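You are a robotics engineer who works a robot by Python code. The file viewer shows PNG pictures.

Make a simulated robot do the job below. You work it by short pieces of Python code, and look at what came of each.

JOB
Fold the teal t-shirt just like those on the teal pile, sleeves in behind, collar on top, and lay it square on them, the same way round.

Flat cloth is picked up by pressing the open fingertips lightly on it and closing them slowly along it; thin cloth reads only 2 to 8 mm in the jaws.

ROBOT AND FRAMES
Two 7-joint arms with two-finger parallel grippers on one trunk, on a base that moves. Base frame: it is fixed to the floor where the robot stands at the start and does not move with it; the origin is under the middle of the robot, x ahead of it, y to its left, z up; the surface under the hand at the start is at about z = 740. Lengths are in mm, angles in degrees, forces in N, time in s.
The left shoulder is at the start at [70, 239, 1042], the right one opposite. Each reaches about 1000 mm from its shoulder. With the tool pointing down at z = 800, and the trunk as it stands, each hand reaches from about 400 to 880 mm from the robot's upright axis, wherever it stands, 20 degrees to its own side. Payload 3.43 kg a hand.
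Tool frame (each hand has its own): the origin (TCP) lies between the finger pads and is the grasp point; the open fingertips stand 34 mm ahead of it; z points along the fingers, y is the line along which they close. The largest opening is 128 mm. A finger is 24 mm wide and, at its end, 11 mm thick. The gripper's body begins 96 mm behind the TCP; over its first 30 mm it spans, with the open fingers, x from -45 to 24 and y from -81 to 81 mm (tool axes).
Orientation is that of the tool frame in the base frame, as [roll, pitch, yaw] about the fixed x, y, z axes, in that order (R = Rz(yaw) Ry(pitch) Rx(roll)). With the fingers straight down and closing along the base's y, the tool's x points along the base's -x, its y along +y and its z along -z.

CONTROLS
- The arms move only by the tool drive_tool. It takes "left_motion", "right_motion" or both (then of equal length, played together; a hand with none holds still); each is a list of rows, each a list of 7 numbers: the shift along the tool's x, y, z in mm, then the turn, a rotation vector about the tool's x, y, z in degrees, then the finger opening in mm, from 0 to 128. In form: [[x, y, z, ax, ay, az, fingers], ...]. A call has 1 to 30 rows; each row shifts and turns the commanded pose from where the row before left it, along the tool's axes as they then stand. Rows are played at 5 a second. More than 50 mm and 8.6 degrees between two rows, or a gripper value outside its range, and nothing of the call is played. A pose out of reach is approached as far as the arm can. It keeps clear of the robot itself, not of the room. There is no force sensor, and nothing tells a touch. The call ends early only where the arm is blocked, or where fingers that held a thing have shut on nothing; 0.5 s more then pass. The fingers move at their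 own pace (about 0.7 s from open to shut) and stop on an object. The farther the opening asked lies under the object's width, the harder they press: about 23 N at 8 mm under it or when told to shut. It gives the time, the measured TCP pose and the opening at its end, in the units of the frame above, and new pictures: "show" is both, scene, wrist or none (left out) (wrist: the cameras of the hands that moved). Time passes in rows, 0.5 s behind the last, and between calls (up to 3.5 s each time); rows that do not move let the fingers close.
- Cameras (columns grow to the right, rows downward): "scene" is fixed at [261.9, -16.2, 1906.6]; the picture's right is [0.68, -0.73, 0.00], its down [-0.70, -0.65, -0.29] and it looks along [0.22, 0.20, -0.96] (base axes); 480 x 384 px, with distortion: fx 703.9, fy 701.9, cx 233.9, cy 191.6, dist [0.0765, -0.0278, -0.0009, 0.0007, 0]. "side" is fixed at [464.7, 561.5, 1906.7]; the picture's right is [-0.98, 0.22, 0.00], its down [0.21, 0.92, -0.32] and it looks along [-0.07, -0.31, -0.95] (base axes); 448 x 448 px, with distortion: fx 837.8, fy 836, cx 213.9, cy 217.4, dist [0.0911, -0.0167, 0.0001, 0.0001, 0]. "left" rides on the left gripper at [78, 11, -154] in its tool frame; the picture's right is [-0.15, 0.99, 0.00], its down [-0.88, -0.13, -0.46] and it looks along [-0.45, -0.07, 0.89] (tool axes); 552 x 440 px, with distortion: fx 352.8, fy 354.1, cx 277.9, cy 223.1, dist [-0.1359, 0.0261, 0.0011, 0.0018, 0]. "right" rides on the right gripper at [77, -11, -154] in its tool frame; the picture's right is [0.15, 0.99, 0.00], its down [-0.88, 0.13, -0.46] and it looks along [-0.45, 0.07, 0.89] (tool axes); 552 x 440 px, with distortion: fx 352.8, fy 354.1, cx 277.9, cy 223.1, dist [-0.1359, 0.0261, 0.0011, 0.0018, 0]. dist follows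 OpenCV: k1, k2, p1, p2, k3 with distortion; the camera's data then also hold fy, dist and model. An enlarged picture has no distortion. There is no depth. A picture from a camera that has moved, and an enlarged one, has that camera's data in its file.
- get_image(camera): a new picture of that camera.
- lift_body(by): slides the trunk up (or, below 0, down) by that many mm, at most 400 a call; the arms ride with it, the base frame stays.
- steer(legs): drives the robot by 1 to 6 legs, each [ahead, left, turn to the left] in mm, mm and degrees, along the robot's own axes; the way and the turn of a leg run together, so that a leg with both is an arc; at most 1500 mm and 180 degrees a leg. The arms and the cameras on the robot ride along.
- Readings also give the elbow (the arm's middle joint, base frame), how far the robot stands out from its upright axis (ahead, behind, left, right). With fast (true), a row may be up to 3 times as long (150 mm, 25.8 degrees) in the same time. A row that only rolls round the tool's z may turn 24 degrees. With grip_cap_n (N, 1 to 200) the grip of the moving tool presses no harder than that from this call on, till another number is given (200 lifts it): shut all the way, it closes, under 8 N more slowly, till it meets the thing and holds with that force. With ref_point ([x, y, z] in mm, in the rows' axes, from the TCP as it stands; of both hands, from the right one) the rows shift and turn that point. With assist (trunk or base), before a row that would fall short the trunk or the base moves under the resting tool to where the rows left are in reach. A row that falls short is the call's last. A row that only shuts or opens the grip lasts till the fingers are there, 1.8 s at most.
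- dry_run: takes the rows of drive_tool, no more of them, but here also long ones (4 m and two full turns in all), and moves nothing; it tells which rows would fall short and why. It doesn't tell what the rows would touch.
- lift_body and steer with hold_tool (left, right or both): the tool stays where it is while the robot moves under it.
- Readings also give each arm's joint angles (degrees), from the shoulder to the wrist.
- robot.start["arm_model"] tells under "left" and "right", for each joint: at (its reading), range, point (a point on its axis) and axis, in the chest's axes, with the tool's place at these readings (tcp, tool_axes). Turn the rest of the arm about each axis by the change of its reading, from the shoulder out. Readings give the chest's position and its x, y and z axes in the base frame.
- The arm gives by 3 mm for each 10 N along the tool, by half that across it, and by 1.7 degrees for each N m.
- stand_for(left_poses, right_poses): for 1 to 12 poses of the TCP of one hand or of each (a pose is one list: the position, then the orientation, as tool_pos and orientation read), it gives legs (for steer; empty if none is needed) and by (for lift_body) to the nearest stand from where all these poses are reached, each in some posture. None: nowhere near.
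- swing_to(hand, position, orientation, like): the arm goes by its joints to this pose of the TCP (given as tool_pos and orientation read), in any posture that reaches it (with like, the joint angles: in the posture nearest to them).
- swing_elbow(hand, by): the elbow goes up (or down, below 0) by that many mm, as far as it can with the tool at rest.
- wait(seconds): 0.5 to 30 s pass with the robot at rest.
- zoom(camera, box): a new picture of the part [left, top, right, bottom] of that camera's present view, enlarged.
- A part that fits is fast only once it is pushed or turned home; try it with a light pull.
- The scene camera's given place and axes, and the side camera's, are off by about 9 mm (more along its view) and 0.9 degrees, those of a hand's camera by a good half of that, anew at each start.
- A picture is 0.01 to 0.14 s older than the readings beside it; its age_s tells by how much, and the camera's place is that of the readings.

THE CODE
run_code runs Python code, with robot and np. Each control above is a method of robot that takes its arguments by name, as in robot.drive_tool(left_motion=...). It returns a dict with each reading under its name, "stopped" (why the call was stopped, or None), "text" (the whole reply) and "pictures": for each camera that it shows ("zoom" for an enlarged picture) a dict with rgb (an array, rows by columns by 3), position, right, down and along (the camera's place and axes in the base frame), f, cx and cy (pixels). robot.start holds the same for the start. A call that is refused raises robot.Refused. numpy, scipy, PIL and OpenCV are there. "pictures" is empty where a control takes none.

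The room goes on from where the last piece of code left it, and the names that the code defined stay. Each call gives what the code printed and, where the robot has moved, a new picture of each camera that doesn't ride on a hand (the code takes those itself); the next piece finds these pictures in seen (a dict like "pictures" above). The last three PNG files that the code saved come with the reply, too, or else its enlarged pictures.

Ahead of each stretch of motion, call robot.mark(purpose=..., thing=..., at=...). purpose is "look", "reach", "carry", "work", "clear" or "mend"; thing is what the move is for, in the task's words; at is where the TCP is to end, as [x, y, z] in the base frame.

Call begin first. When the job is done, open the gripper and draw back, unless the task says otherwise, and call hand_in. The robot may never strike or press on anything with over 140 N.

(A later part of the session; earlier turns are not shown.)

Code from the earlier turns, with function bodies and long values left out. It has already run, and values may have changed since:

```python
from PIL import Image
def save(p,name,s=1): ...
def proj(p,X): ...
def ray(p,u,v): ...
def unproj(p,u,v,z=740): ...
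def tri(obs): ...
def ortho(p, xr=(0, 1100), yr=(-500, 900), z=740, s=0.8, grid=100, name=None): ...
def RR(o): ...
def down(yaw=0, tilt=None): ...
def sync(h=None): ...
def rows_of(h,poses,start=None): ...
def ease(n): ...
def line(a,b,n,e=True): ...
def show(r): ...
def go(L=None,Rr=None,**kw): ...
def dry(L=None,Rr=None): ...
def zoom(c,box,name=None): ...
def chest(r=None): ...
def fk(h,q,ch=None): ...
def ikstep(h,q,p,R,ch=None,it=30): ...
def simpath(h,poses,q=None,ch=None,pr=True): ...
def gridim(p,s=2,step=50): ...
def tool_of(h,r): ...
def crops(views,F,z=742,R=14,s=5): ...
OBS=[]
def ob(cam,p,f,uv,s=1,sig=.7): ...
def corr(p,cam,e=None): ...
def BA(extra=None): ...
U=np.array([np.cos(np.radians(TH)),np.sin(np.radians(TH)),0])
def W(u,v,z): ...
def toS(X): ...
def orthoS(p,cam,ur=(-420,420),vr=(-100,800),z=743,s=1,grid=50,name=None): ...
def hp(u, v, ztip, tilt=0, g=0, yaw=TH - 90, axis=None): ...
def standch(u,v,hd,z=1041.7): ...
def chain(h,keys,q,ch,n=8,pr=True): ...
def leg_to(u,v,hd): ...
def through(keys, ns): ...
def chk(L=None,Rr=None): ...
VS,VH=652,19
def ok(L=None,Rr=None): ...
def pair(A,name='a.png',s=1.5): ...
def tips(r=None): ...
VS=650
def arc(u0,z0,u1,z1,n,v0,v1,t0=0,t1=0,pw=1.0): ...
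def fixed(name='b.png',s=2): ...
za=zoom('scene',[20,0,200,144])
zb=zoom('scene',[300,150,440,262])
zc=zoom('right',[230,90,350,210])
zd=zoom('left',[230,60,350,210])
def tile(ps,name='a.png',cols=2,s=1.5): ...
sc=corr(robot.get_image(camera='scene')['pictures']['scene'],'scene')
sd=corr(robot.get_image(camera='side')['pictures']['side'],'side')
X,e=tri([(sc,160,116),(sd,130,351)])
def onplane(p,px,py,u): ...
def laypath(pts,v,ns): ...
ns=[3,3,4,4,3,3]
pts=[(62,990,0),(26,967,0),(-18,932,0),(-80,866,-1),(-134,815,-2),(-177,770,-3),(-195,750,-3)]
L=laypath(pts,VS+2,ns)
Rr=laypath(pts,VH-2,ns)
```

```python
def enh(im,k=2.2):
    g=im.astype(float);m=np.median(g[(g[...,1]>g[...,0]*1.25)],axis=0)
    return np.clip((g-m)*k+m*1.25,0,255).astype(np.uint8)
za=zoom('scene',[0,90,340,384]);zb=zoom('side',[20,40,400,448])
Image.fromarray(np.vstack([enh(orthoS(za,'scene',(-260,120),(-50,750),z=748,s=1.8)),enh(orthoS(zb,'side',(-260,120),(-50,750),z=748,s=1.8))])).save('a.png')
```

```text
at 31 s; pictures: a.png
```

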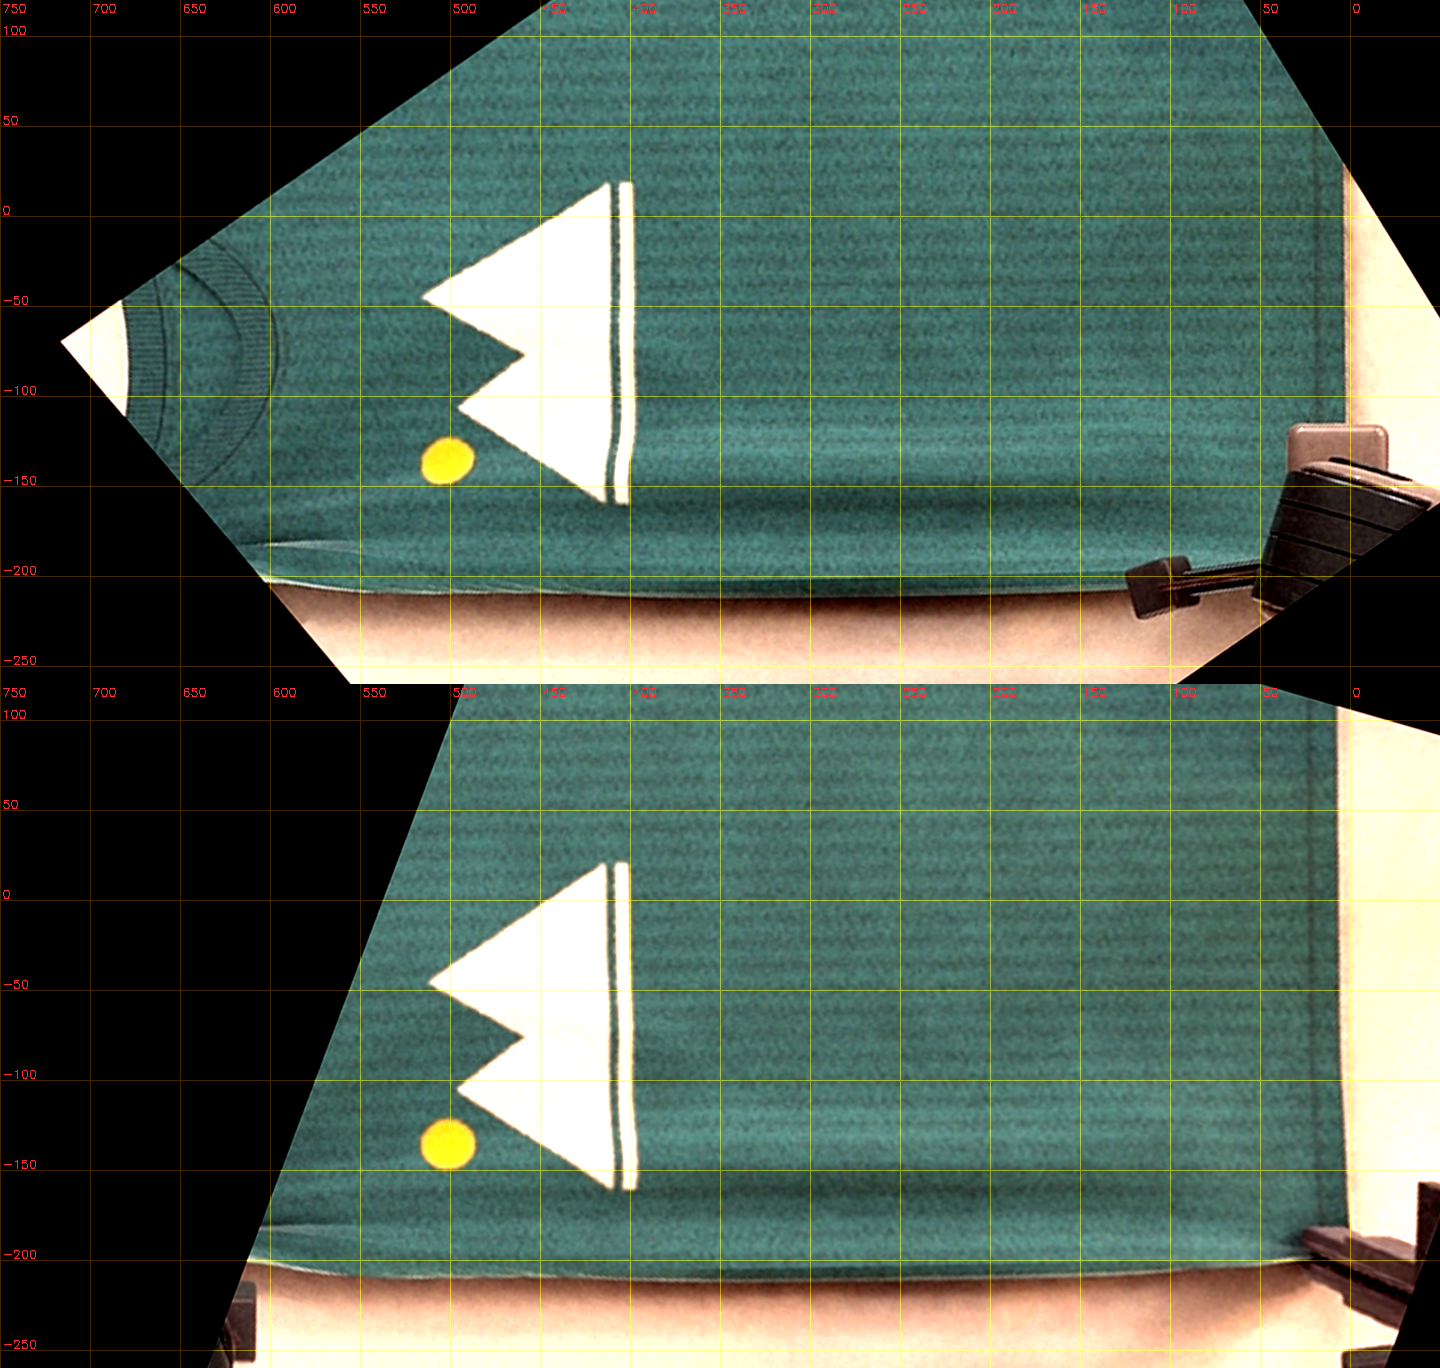

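```python
def rel(v):
    return [hp(-196,v,750,-3,g=18),hp(-198,v,752,-2,g=30),hp(-200,v,764,-1,g=38),hp(-199,v,786,0,g=44)]
L=rel(VS+2);Rr=rel(VH-2)
robot.mark(purpose='clear',thing='teal t-shirt, near fold',at=list(map(float,Rr[-1][0])))
L2=through([L[-1],hp(-160,VS+2,822,g=50),hp(20,VS+2,822,g=50),hp(62,VS+2,795,g=50)],[2,5,3])
R2=through([Rr[-1],hp(-160,VH,822,g=50),hp(20,VH+4,822,g=50),hp(62,VH+4,795,g=50)],[2,5,3])
chk(L+L2,Rr+R2)
if ok(L+L2,Rr+R2):
    r=go(L,Rr,show='wrist');A3=r['pictures'];pair(A3,'c.png')
    robot.mark(purpose='reach',thing='teal t-shirt, far fold line',at=list(map(float,R2[-1][0])))
    r=go(L2,R2,show='wrist');A4=r['pictures'];pair(A4);tips()
    za=zoom('scene',[0,40,400,384]);zb=zoom('side',[0,20,420,448])
    Image.fromarray(np.vstack([enh(orthoS(za,'scene',(-260,220),(-50,750),z=748,s=1.6)),enh(orthoS(zb,'side',(-260,120),(-50,750),z=748,s=1.6))])).save('b.png')
```

```text
left 14 step 42.8 1.0 elbow v 832.0 947.0 q [ 107.   43. -122.   85.   85.  -81.  -52.] [ 120.   67. -116.  138.  105.  -75.  -20.]
right 14 step 42.8 1.0 elbow v -281.0 -164.0 q [ 108.   39. -124.   85.  -95.   73.  -50.] [ 121.   62. -117.  138.  -74.   78.  -16.]
every row is in reach
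time 32.4; stopped None; left_tool_pos [254.1, 576.9, 821.7]; left_orientation [179.9, 0.1, 98.2]; left_opening 44.3; right_tool_pos [346.1, -51.4, 821.2]; right_orientation [-179.9, 0.1, 98.2]; right_opening 44.0; 
time 34.9; stopped None; left_tool_pos [512.3, 615.2, 830.2]; left_orientation [-179.9, 0.1, 98.2]; left_opening 50.2; right_tool_pos [603.6, -7.6, 830.2]; right_orientation [-179.7, 0.1, 98.2]; right_opening 49.9; 
left tip [ 61.2 652.4 796.2] cmd [ 62. 652. 795.] open 50.2 elbow [-220.  837. 1133.] [108.6, 43.1, -116.4, 86.5, 104.5, -77.6, -51.0]
right tip [ 61.5  22.9 796.2] cmd [ 62.  23. 795.] open 49.9 elbow [-214. -167. 1138.] [108.7, 40.0, -117.0, 86.0, -74.4, 76.9, -49.5]
at 35 s; pictures: scene, side, c.png, a.png, b.png
```

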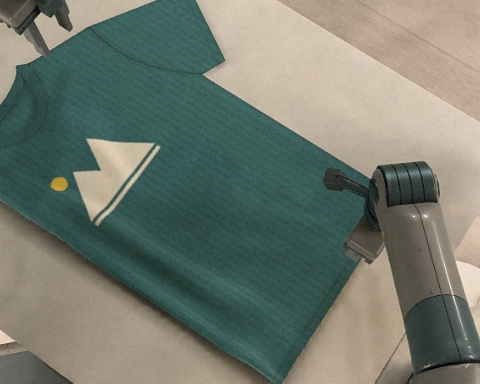

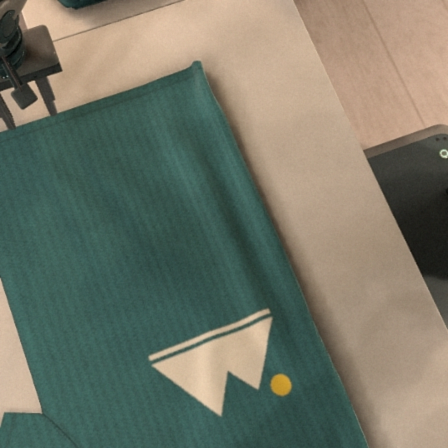

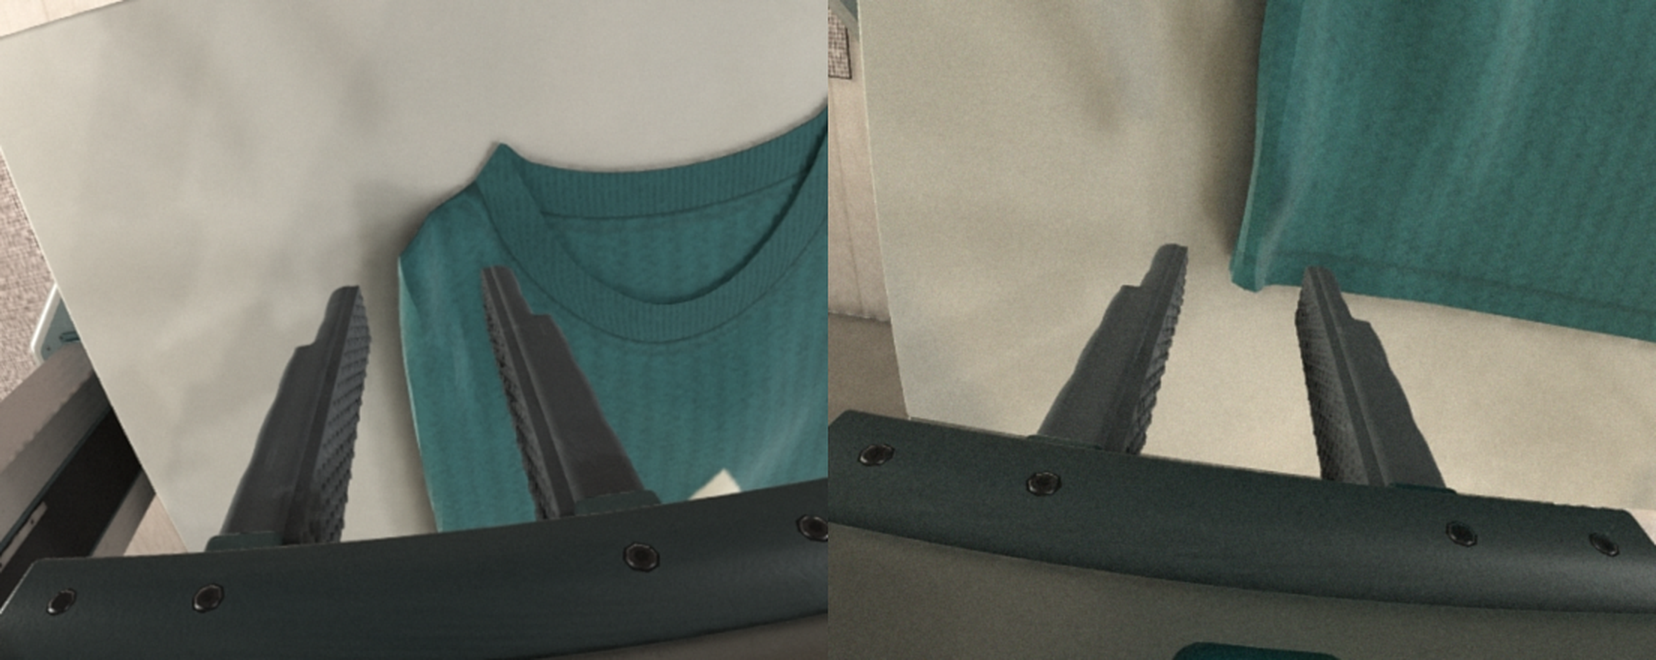

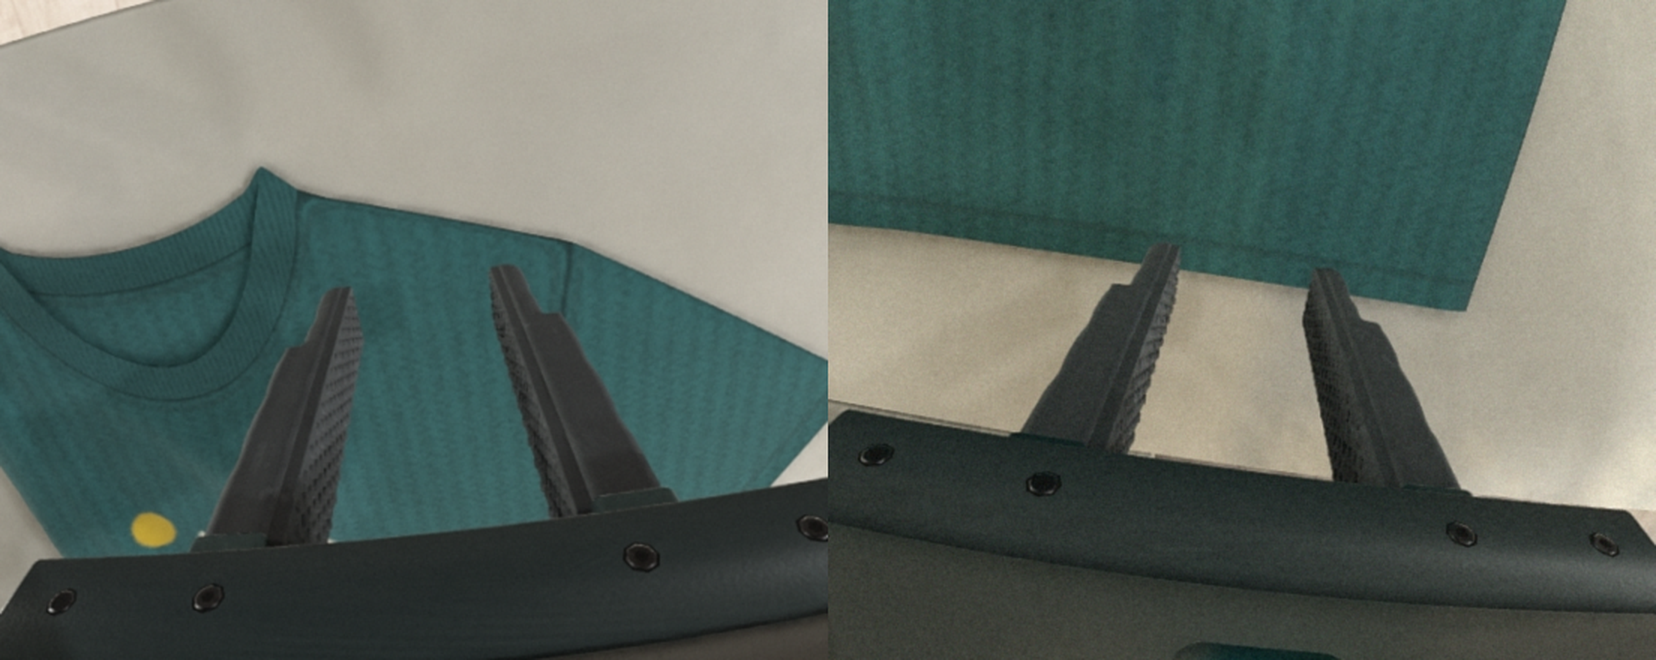

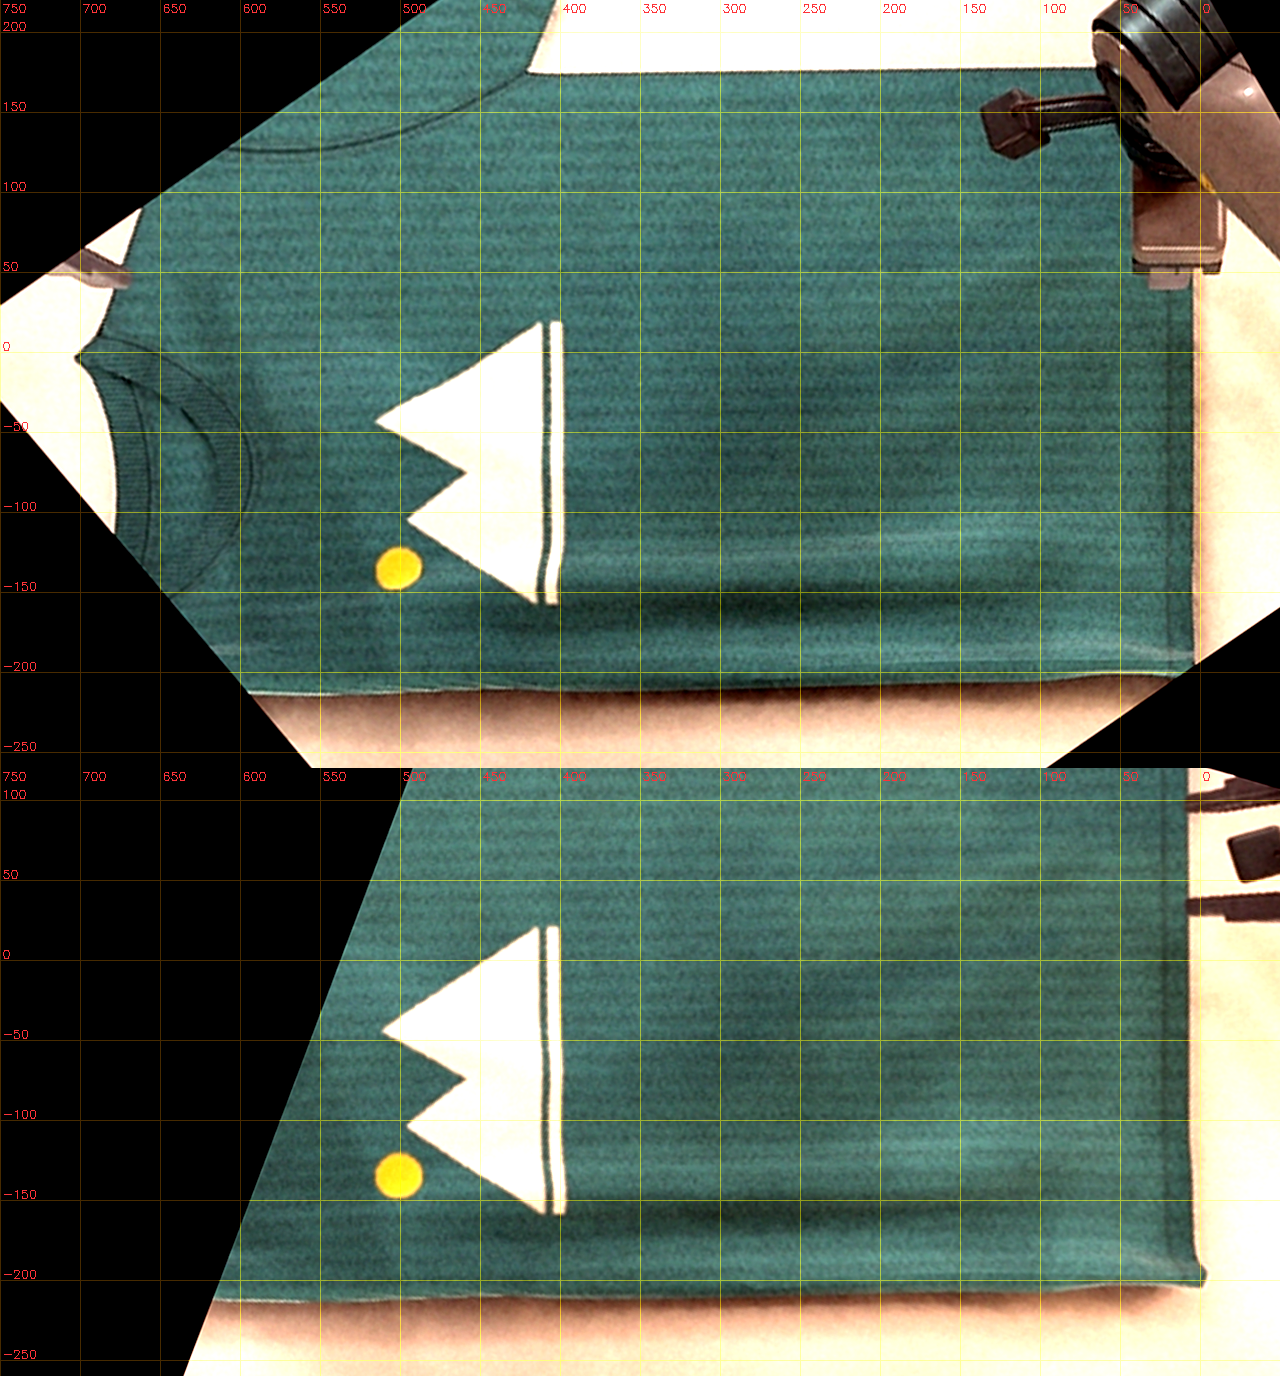

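```python
# add known fingertip corners and the felt table height to the calibration
def addtip(h,A,r,pix):
    p,R=tool_of(h,r);g=r[h+'_opening']
    for sy,uv in pix: OBS.append((h,A[h],p+R.apply([12,sy*g/2,34]),(np.array(uv,float)+.5)/1.5-.5,1.5))
for h in ['left','right']:
    p,R=tool_of(h,r);g=r[h+'_opening']
    print(h,[((proj(corr(A4[h],h),p+R.apply([12,sy*g/2,34]))+.5)*1.5-.5).round() for sy in (-1,1)])
Image.fromarray(np.hstack([orthoS(A4['left'],'left',(-100,200),(480,780),z=744,s=2.5),orthoS(A4['right'],'right',(-100,200),(-170,130),z=744,s=2.5)])).save('b.png')
tile([zoom('left',[190,150,370,260]),zoom('right',[190,140,370,250])])
```

```text
left [array([345., 270.]), array([478., 251.])]
right [array([352., 243.]), array([483., 263.])]
at 35 s; pictures: b.png, a.png
```

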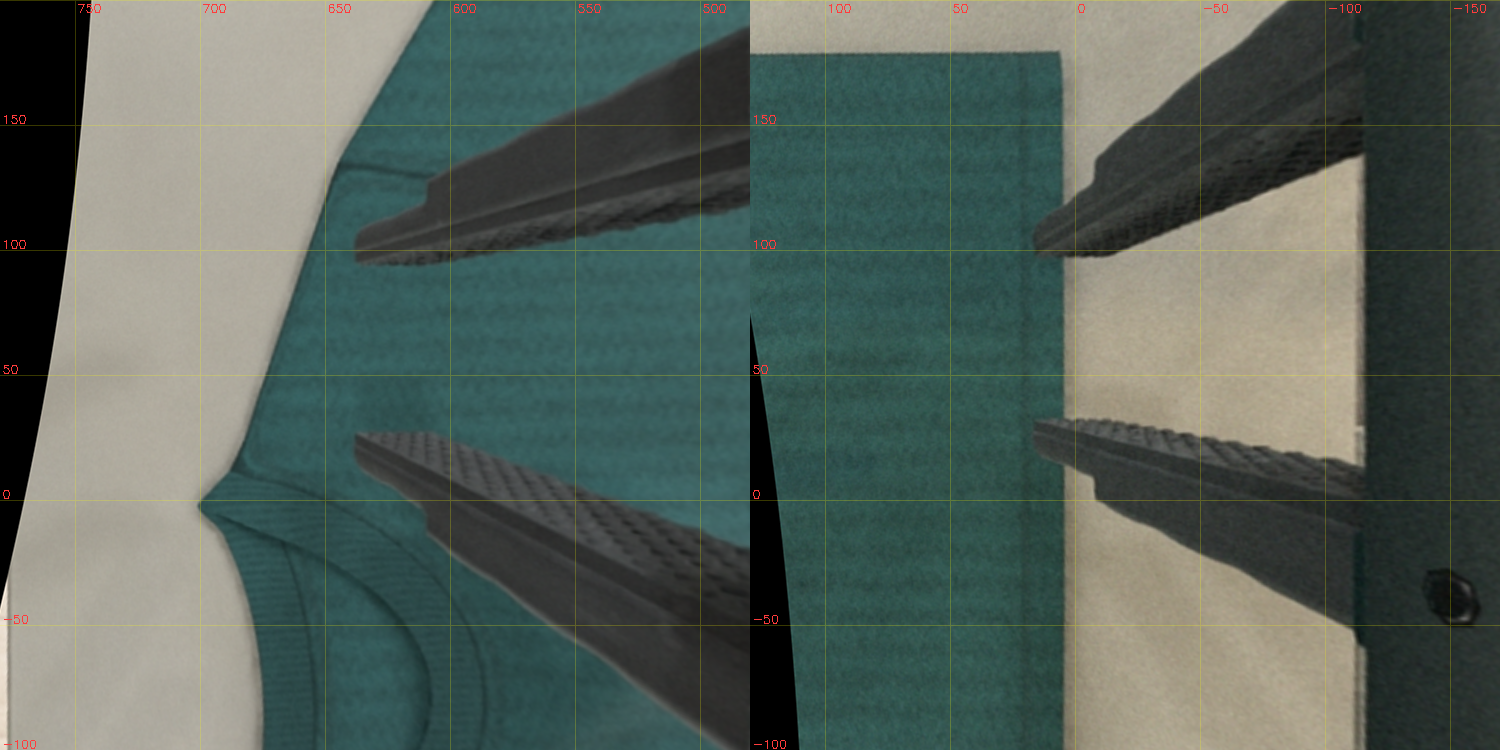

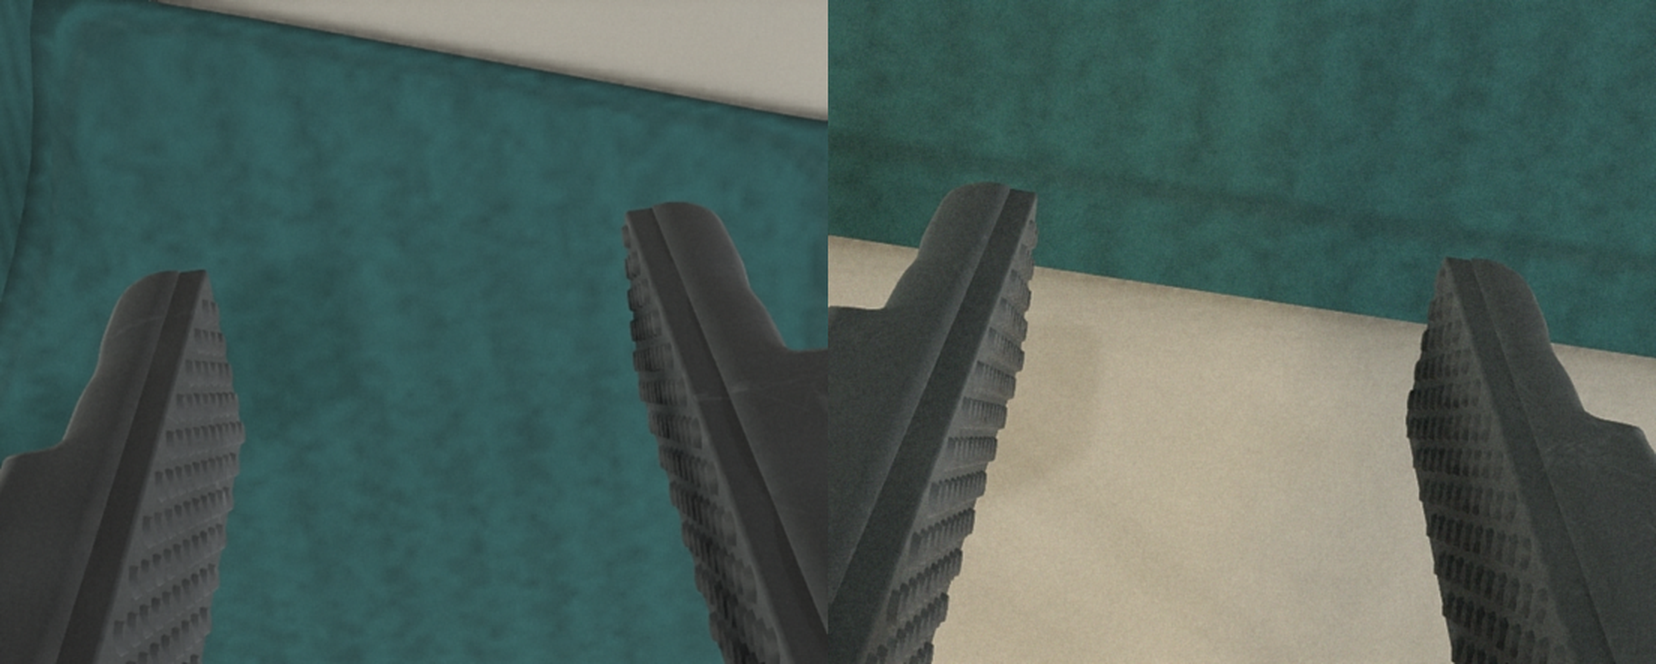

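```python
addtip('left',A4,r,[(-1,(350,286)),(1,(489,266))]);addtip('right',A4,r,[(-1,(351,244)),(1,(483,267))])
ZT=[740,.7];s=BA()
UL,UR,VS,VH=61,70,650,25
zs=(778,762,750,743,739)
L=[hp(UL,VS,z-1.5,g=50) for z in zs];Rr=[hp(62+8*min(1,(i+1)/3),VH,z,g=50) for i,z in enumerate(zs)]
robot.mark(purpose='reach',thing='teal t-shirt, far fold line',at=list(map(float,Rr[-1][0])))
r=go(L,Rr);tips()
gs=[44,38,32,26,20,14,8,0,0]
L=[hp(UL,VS,737.5,g=g) for g in gs];Rr=[hp(UR,VH,739,g=g) for g in gs]
robot.mark(purpose='work',thing='teal t-shirt, pinch far fold line',at=list(map(float,Rr[-1][0])))
r=go(L,Rr,show='wrist');A3=r['pictures'];pair(A3);tips();a,b=fixed()
```

```text
scene [ 3.62 -0.94 -1.57 -0.29  0.83 -0.27]
side [-0.67  1.27 10.04 -0.12  0.22 -0.39]
left [-2.91 -8.53  1.78 -0.84  0.3  -0.17]
right [ 1.37  0.99 -1.78 -0.36  0.05 -1.  ]
pk1 [499.4 468.4 743.3]; pk2 [440.3 444.1 743.6]; val [475.9 410.9 743.9]; b1 [580.4 366.1 744. ]; b2 [396.1 338.4 743.5]; sun [408.6 444.1 743. ]; hn [299.7 -75.1 742.1]; hf [791.6  -2.8 743.3]; apn [237.6 334.4 742.7]; apf [733.7 408.6 742.9]; sln [195.8 307.3 743.4]; slf [782.6 395.5 744.1]; cn [365.3 643.4 743.4]; cf [518.1 666.5 743.4]; Tfr [ 640.2 -506.8  739.4]; Tfl [ 589.2 -153.2  738.5]; Psun [ 375.  -301.   774.2]; Pcl [ 564.3 -257.2  763.6]; Ppk [ 402.  -390.8  772.3]; zt 739.4424988448038 rms 0.6302400577348474 max 3.0188064925960734
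time 36.4; stopped None; left_tool_pos [511.7, 613.0, 775.5]; left_orientation [179.8, 0.1, 98.2]; left_opening 49.9; right_tool_pos [610.9, -5.3, 776.8]; right_orientation [179.9, -0.1, 98.1]; right_opening 49.9; 
left tip [ 60.4 650.3 741.5] cmd [ 61.  650.  737.5] open 49.9 elbow [-212.  834. 1109.] [104.2, 42.6, -118.2, 86.7, 101.8, -72.2, -50.0]
right tip [ 69.3  24.3 742.8] cmd [ 70.  25. 739.] open 49.9 elbow [-202. -159. 1112.] [104.1, 38.8, -118.5, 84.2, -76.7, 71.7, -49.7]
time 43.5; stopped None; left_tool_pos [511.9, 612.2, 775.5]; left_orientation [179.7, 0.1, 98.0]; left_opening 3.4; right_tool_pos [611.0, -4.7, 776.8]; right_orientation [179.7, -0.1, 98.2]; right_opening 7.4; 
left tip [ 60.6 649.5 741.5] cmd [ 61.  650.  737.5] open 3.4 elbow [-212.  834. 1108.] [104.2, 42.5, -118.1, 86.7, 101.7, -72.2, -50.1]
right tip [ 69.6  24.8 742.8] cmd [ 70.  25. 739.] open 7.4 elbow [-202. -160. 1112.] [104.1, 38.8, -118.5, 84.3, -76.8, 71.6, -49.6]
at 44 s; pictures: scene, side, a.png, b.png
```

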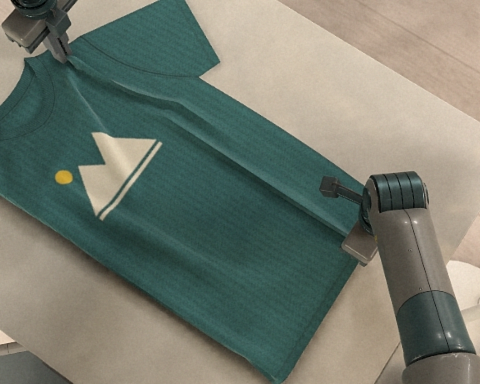

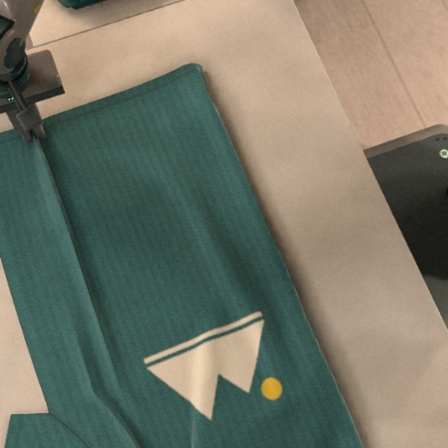

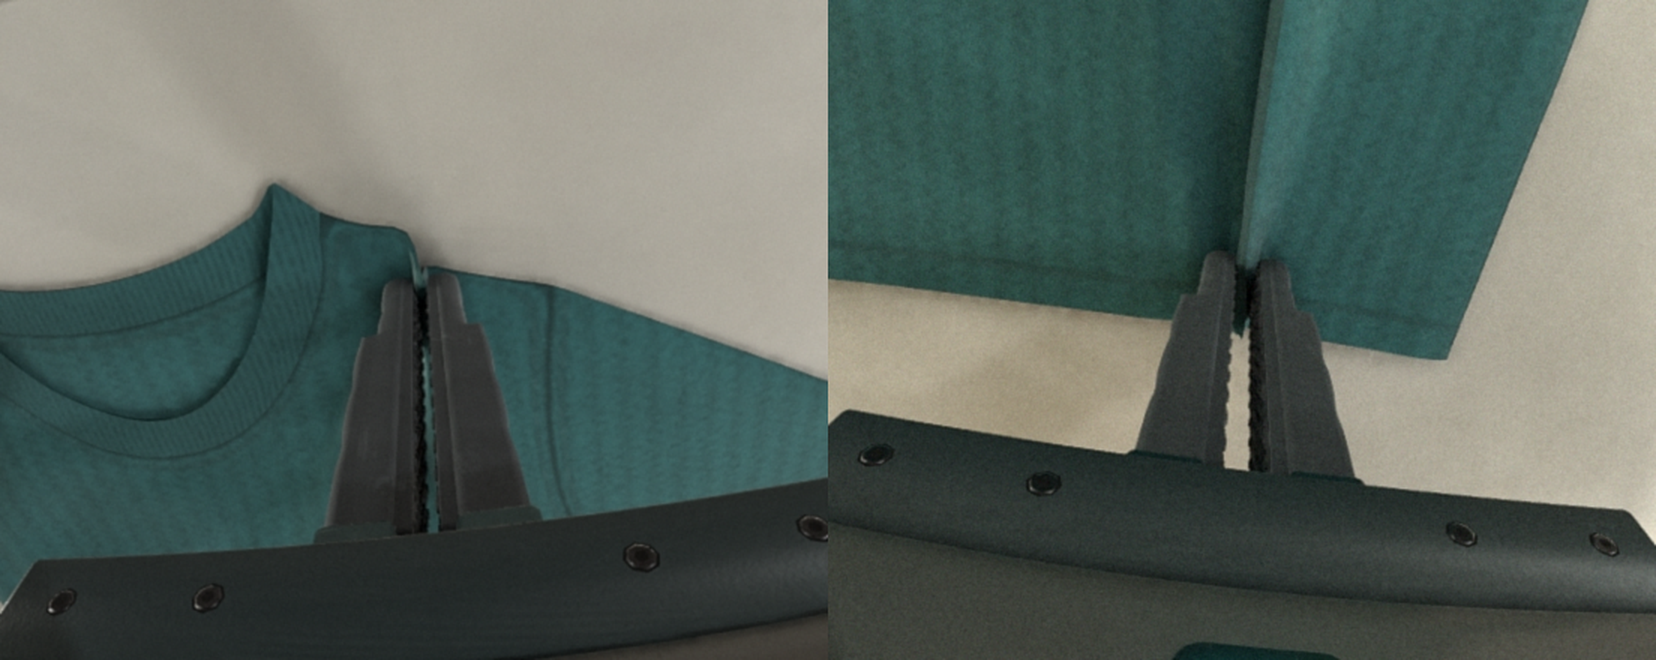

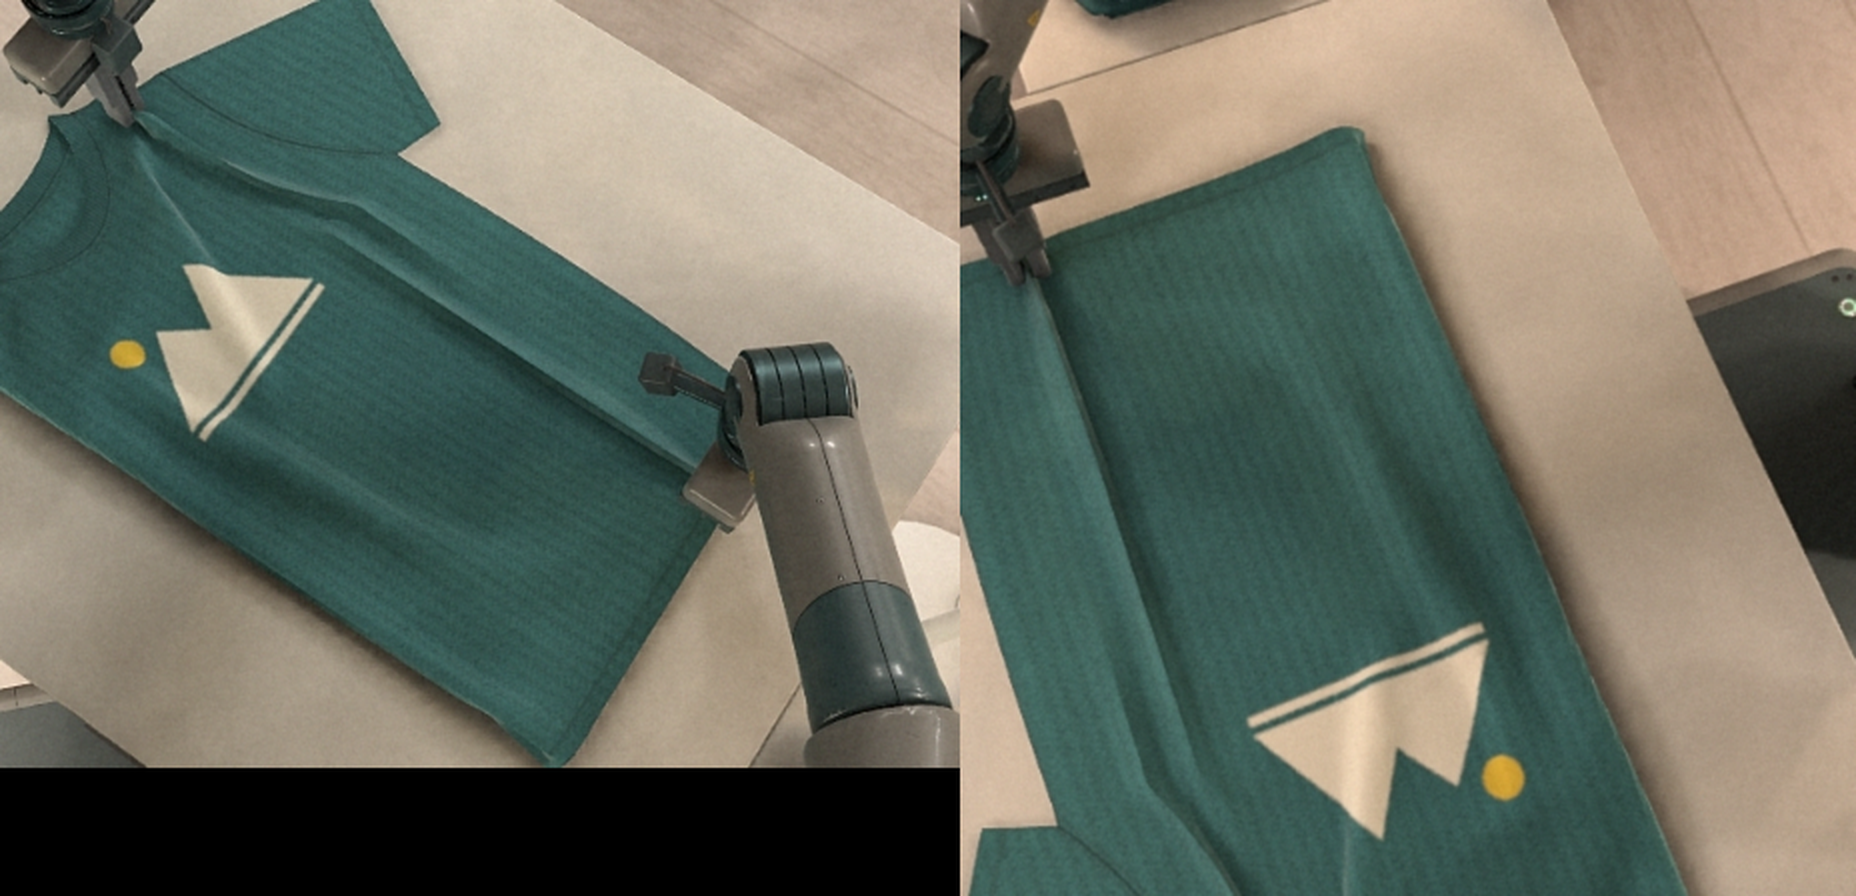

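```python
tile([zoom('left',[230,130,340,220]),zoom('scene',[25,20,115,92]),zoom('left',[240,200,330,360]),zoom('side',[150,50,230,130])])
```

```text
at 44 s; pictures: a.png
```

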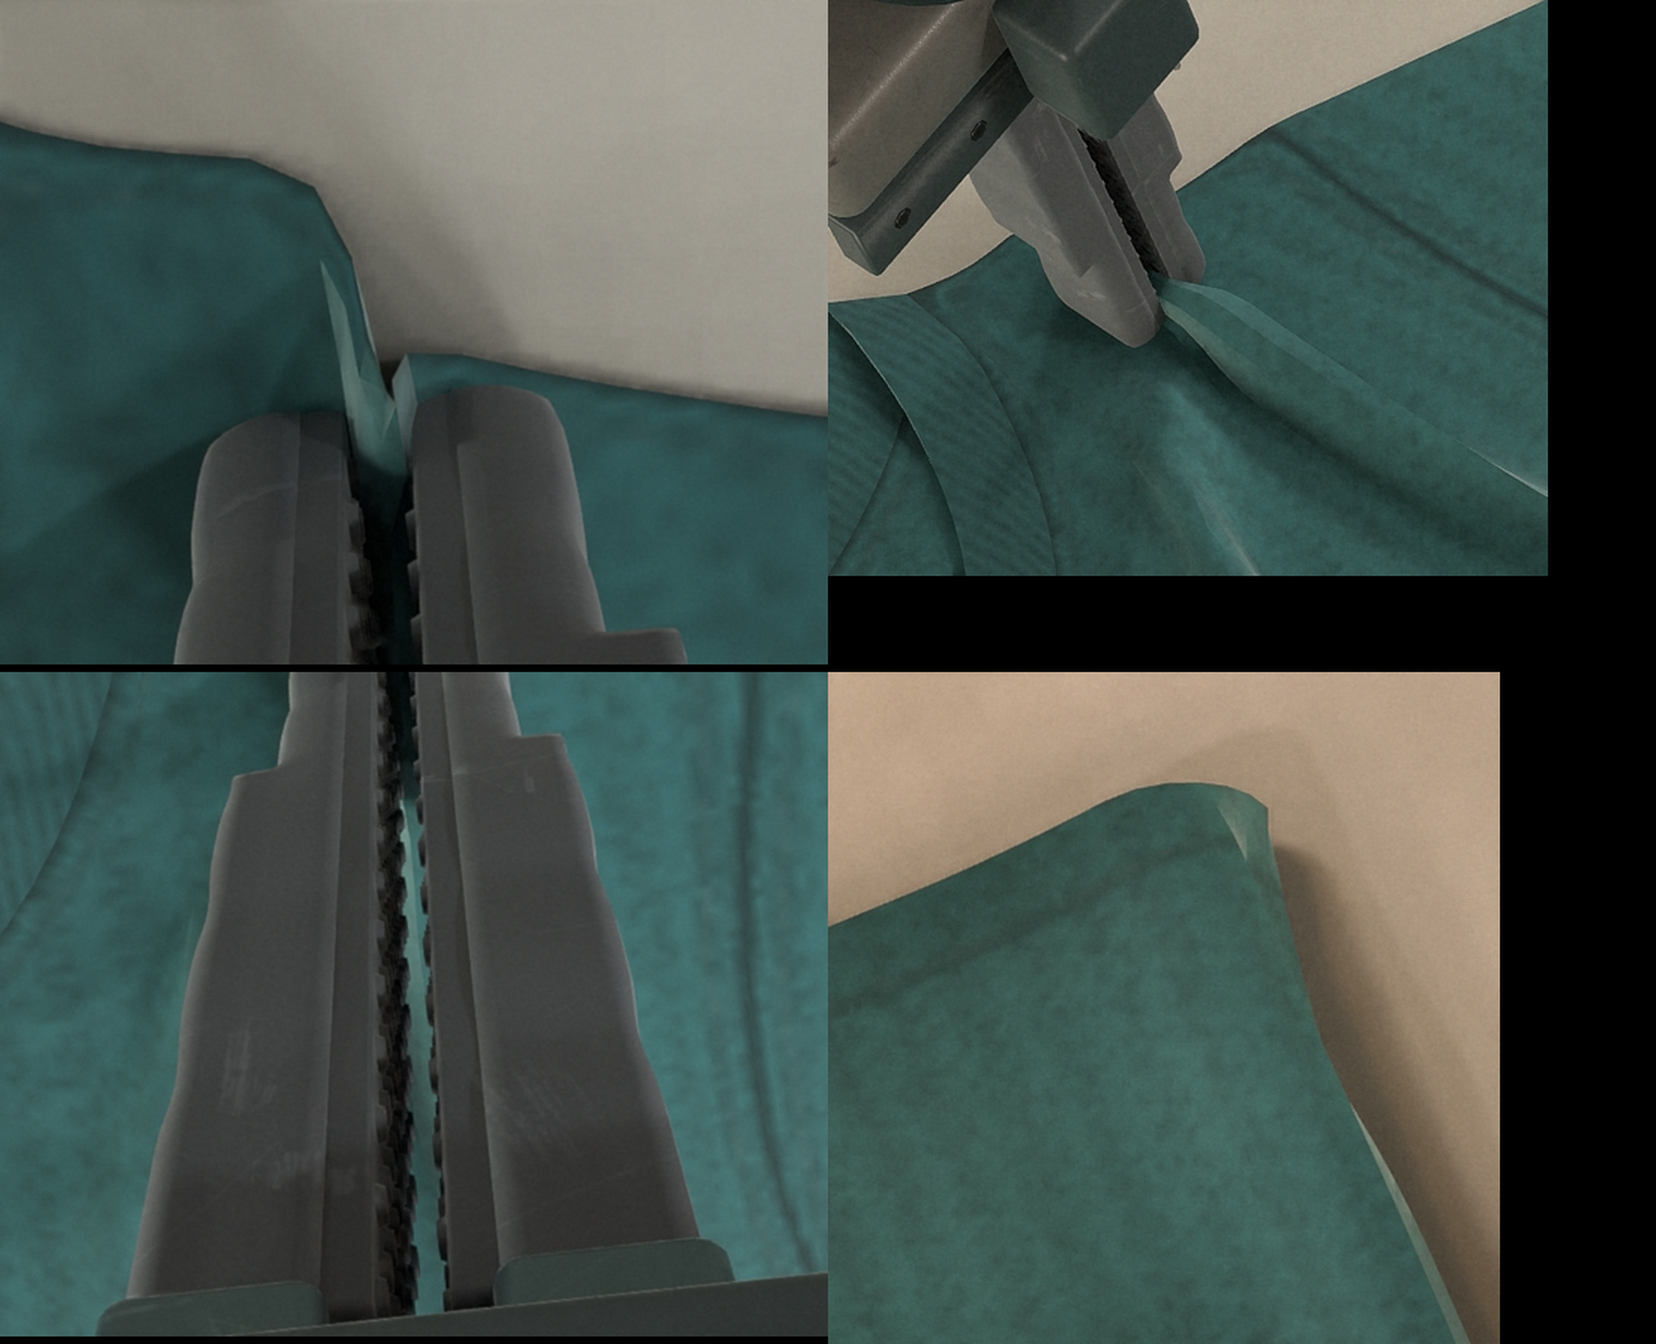

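```python
L=arc(UL,738,-192,985,16,VS,VS+2,pw=1.15);Rr=arc(UR,739,-185,985,16,VH,VH-3,pw=1.15)
chk(L,Rr)
robot.mark(purpose='work',thing='teal t-shirt, fold far side behind',at=list(map(float,Rr[-1][0])))
r=go(L,Rr,show='wrist');A3=r['pictures'];pair(A3);tips();a,b=fixed()
```

```text
left 16 step 28.2 0.0 elbow v 833.0 929.0 q [ 104.   43. -118.   87.  102.  -96.  -50.] [ 138.   62. -111.  125.  120.  -73.  -29.]
right 16 step 28.3 0.0 elbow v -261.0 -161.0 q [ 104.   39. -119.   84.  -76.   72.  -49.] [ 138.   58. -112.  124.  -59.   93.  -28.]
time 47.3; stopped None; left_tool_pos [261.2, 577.6, 1019.6]; left_orientation [179.8, 0.0, 98.0]; left_opening 3.4; right_tool_pos [359.1, -44.7, 1019.9]; right_orientation [179.8, -0.2, 98.1]; right_opening 4.7; 
left tip [-192.6  651.5  985.6] cmd [-192.  652.  985.] open 3.4 elbow [-380.  931. 1203.] [137.9, 62.1, -110.0, 125.7, 120.4, -96.3, -28.6]
right tip [-185.5   21.7  985.9] cmd [-185.   22.  985.] open 4.7 elbow [-372. -262. 1219.] [137.8, 58.5, -111.2, 124.6, -59.2, 93.4, -27.7]
at 48 s; pictures: scene, side, a.png, b.png
```

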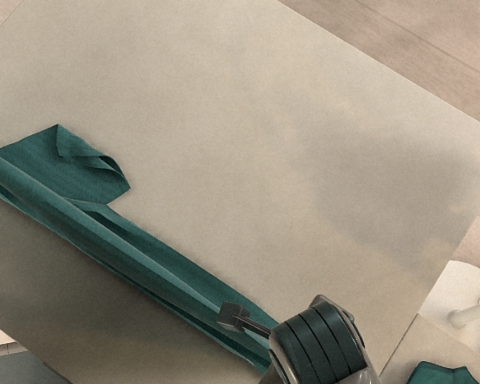

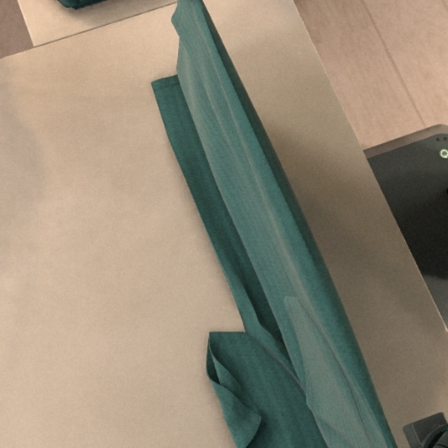

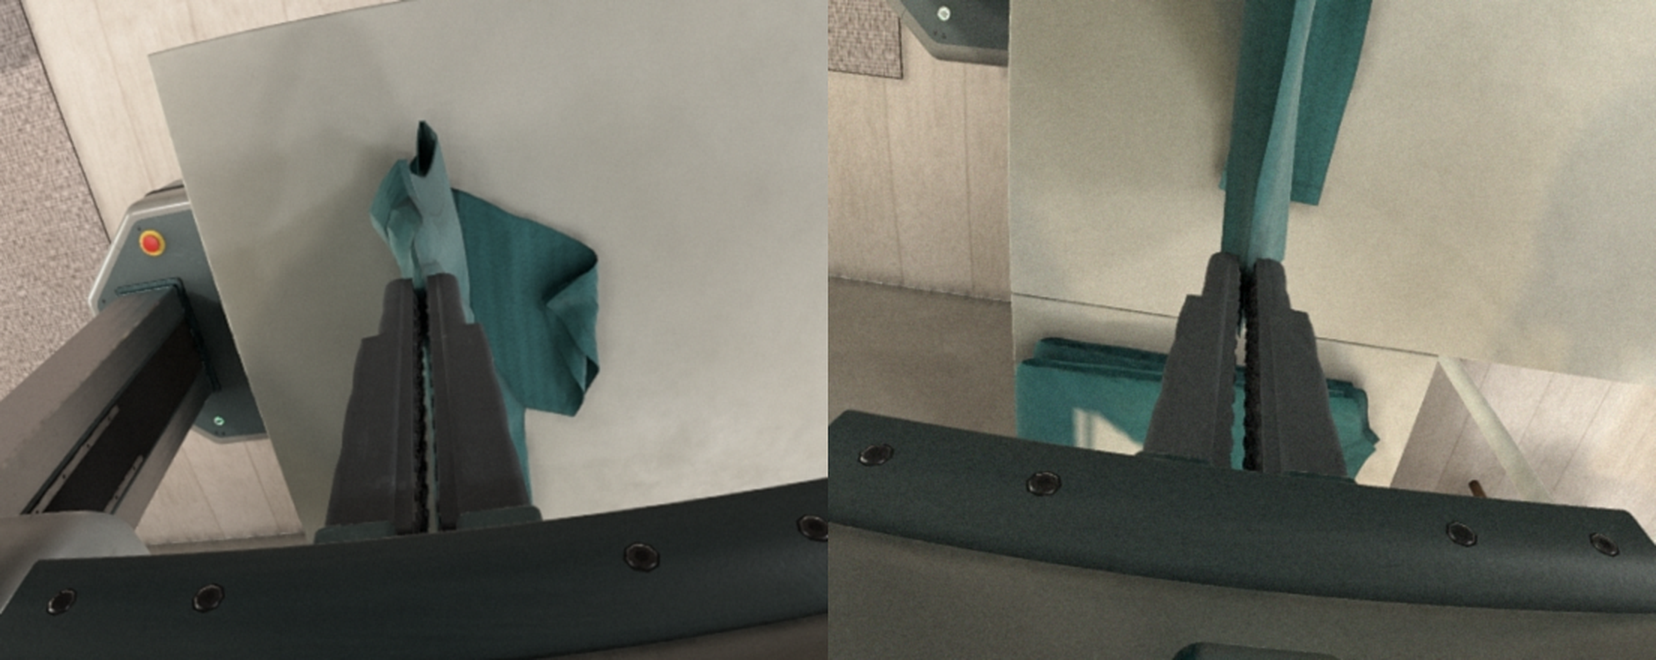

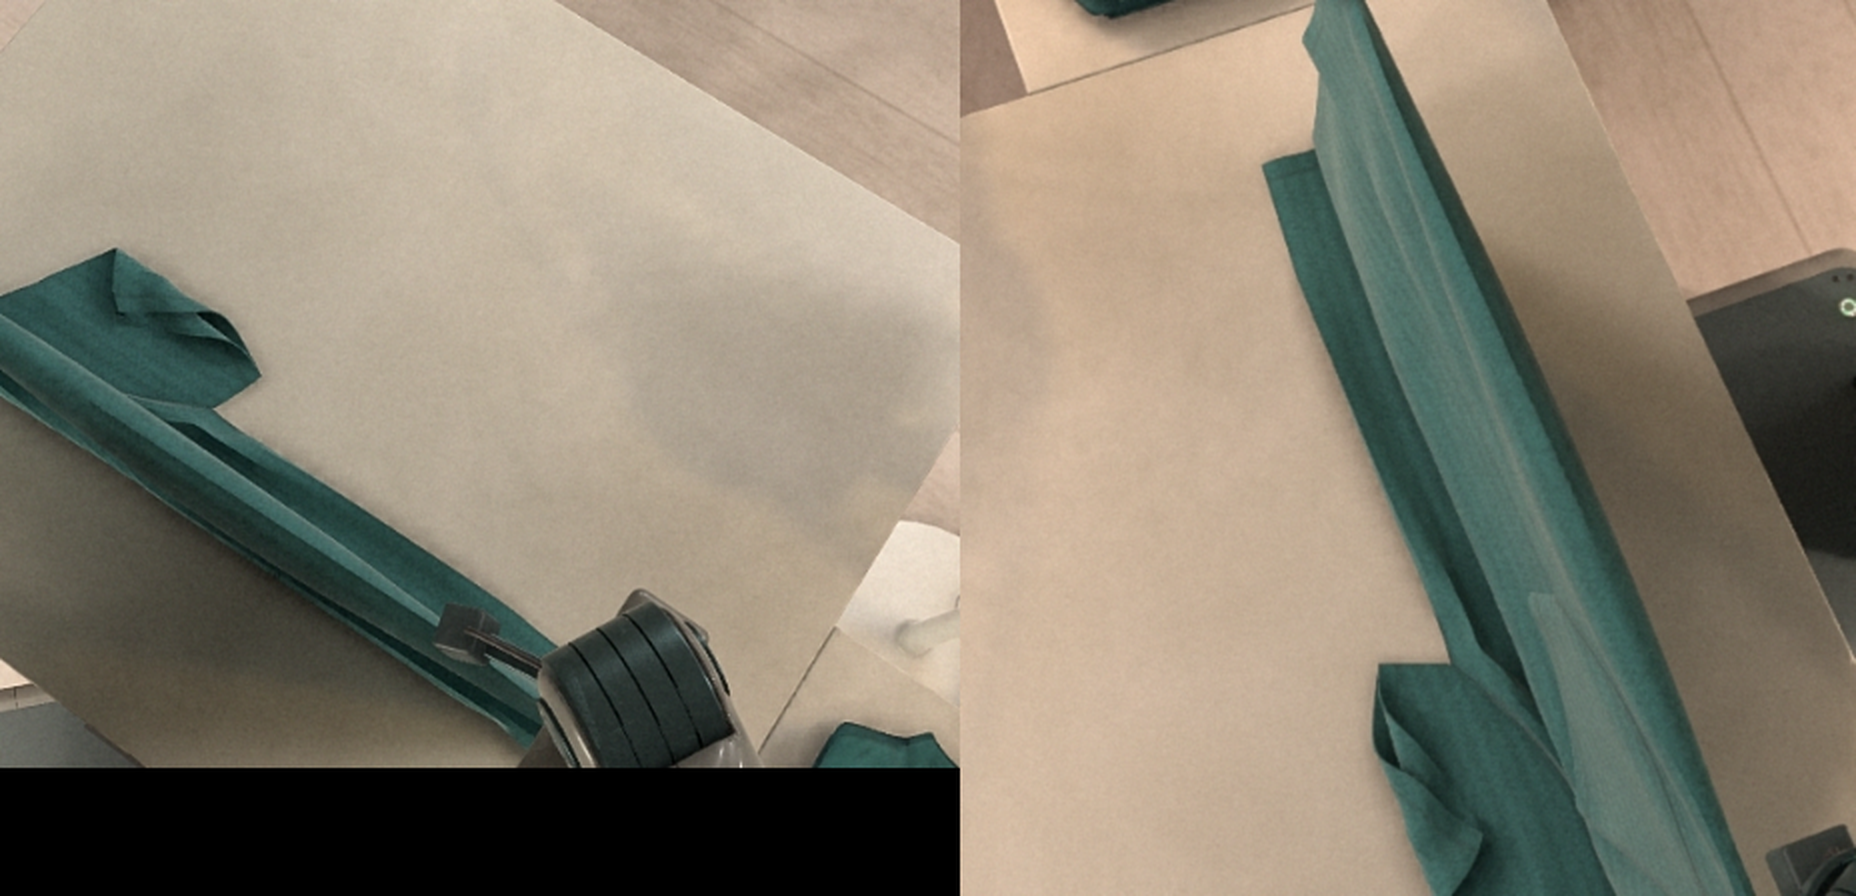

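```python
za=zoom('scene',[0,110,170,246]);zb=zoom('side',[190,270,368,448]);zc=zoom('left',[220,60,420,290]);zd=zoom('side',[130,0,290,160])
tile([za,zb,zc,zd])
Image.fromarray(np.vstack([enh(orthoS(a,'scene',(-260,80),(-50,750),z=744,s=1.6),1.5),enh(orthoS(b,'side',(-260,80),(-50,750),z=744,s=1.6),1.5)])).save('b.png')
```

```text
at 49 s; pictures: a.png, b.png
```

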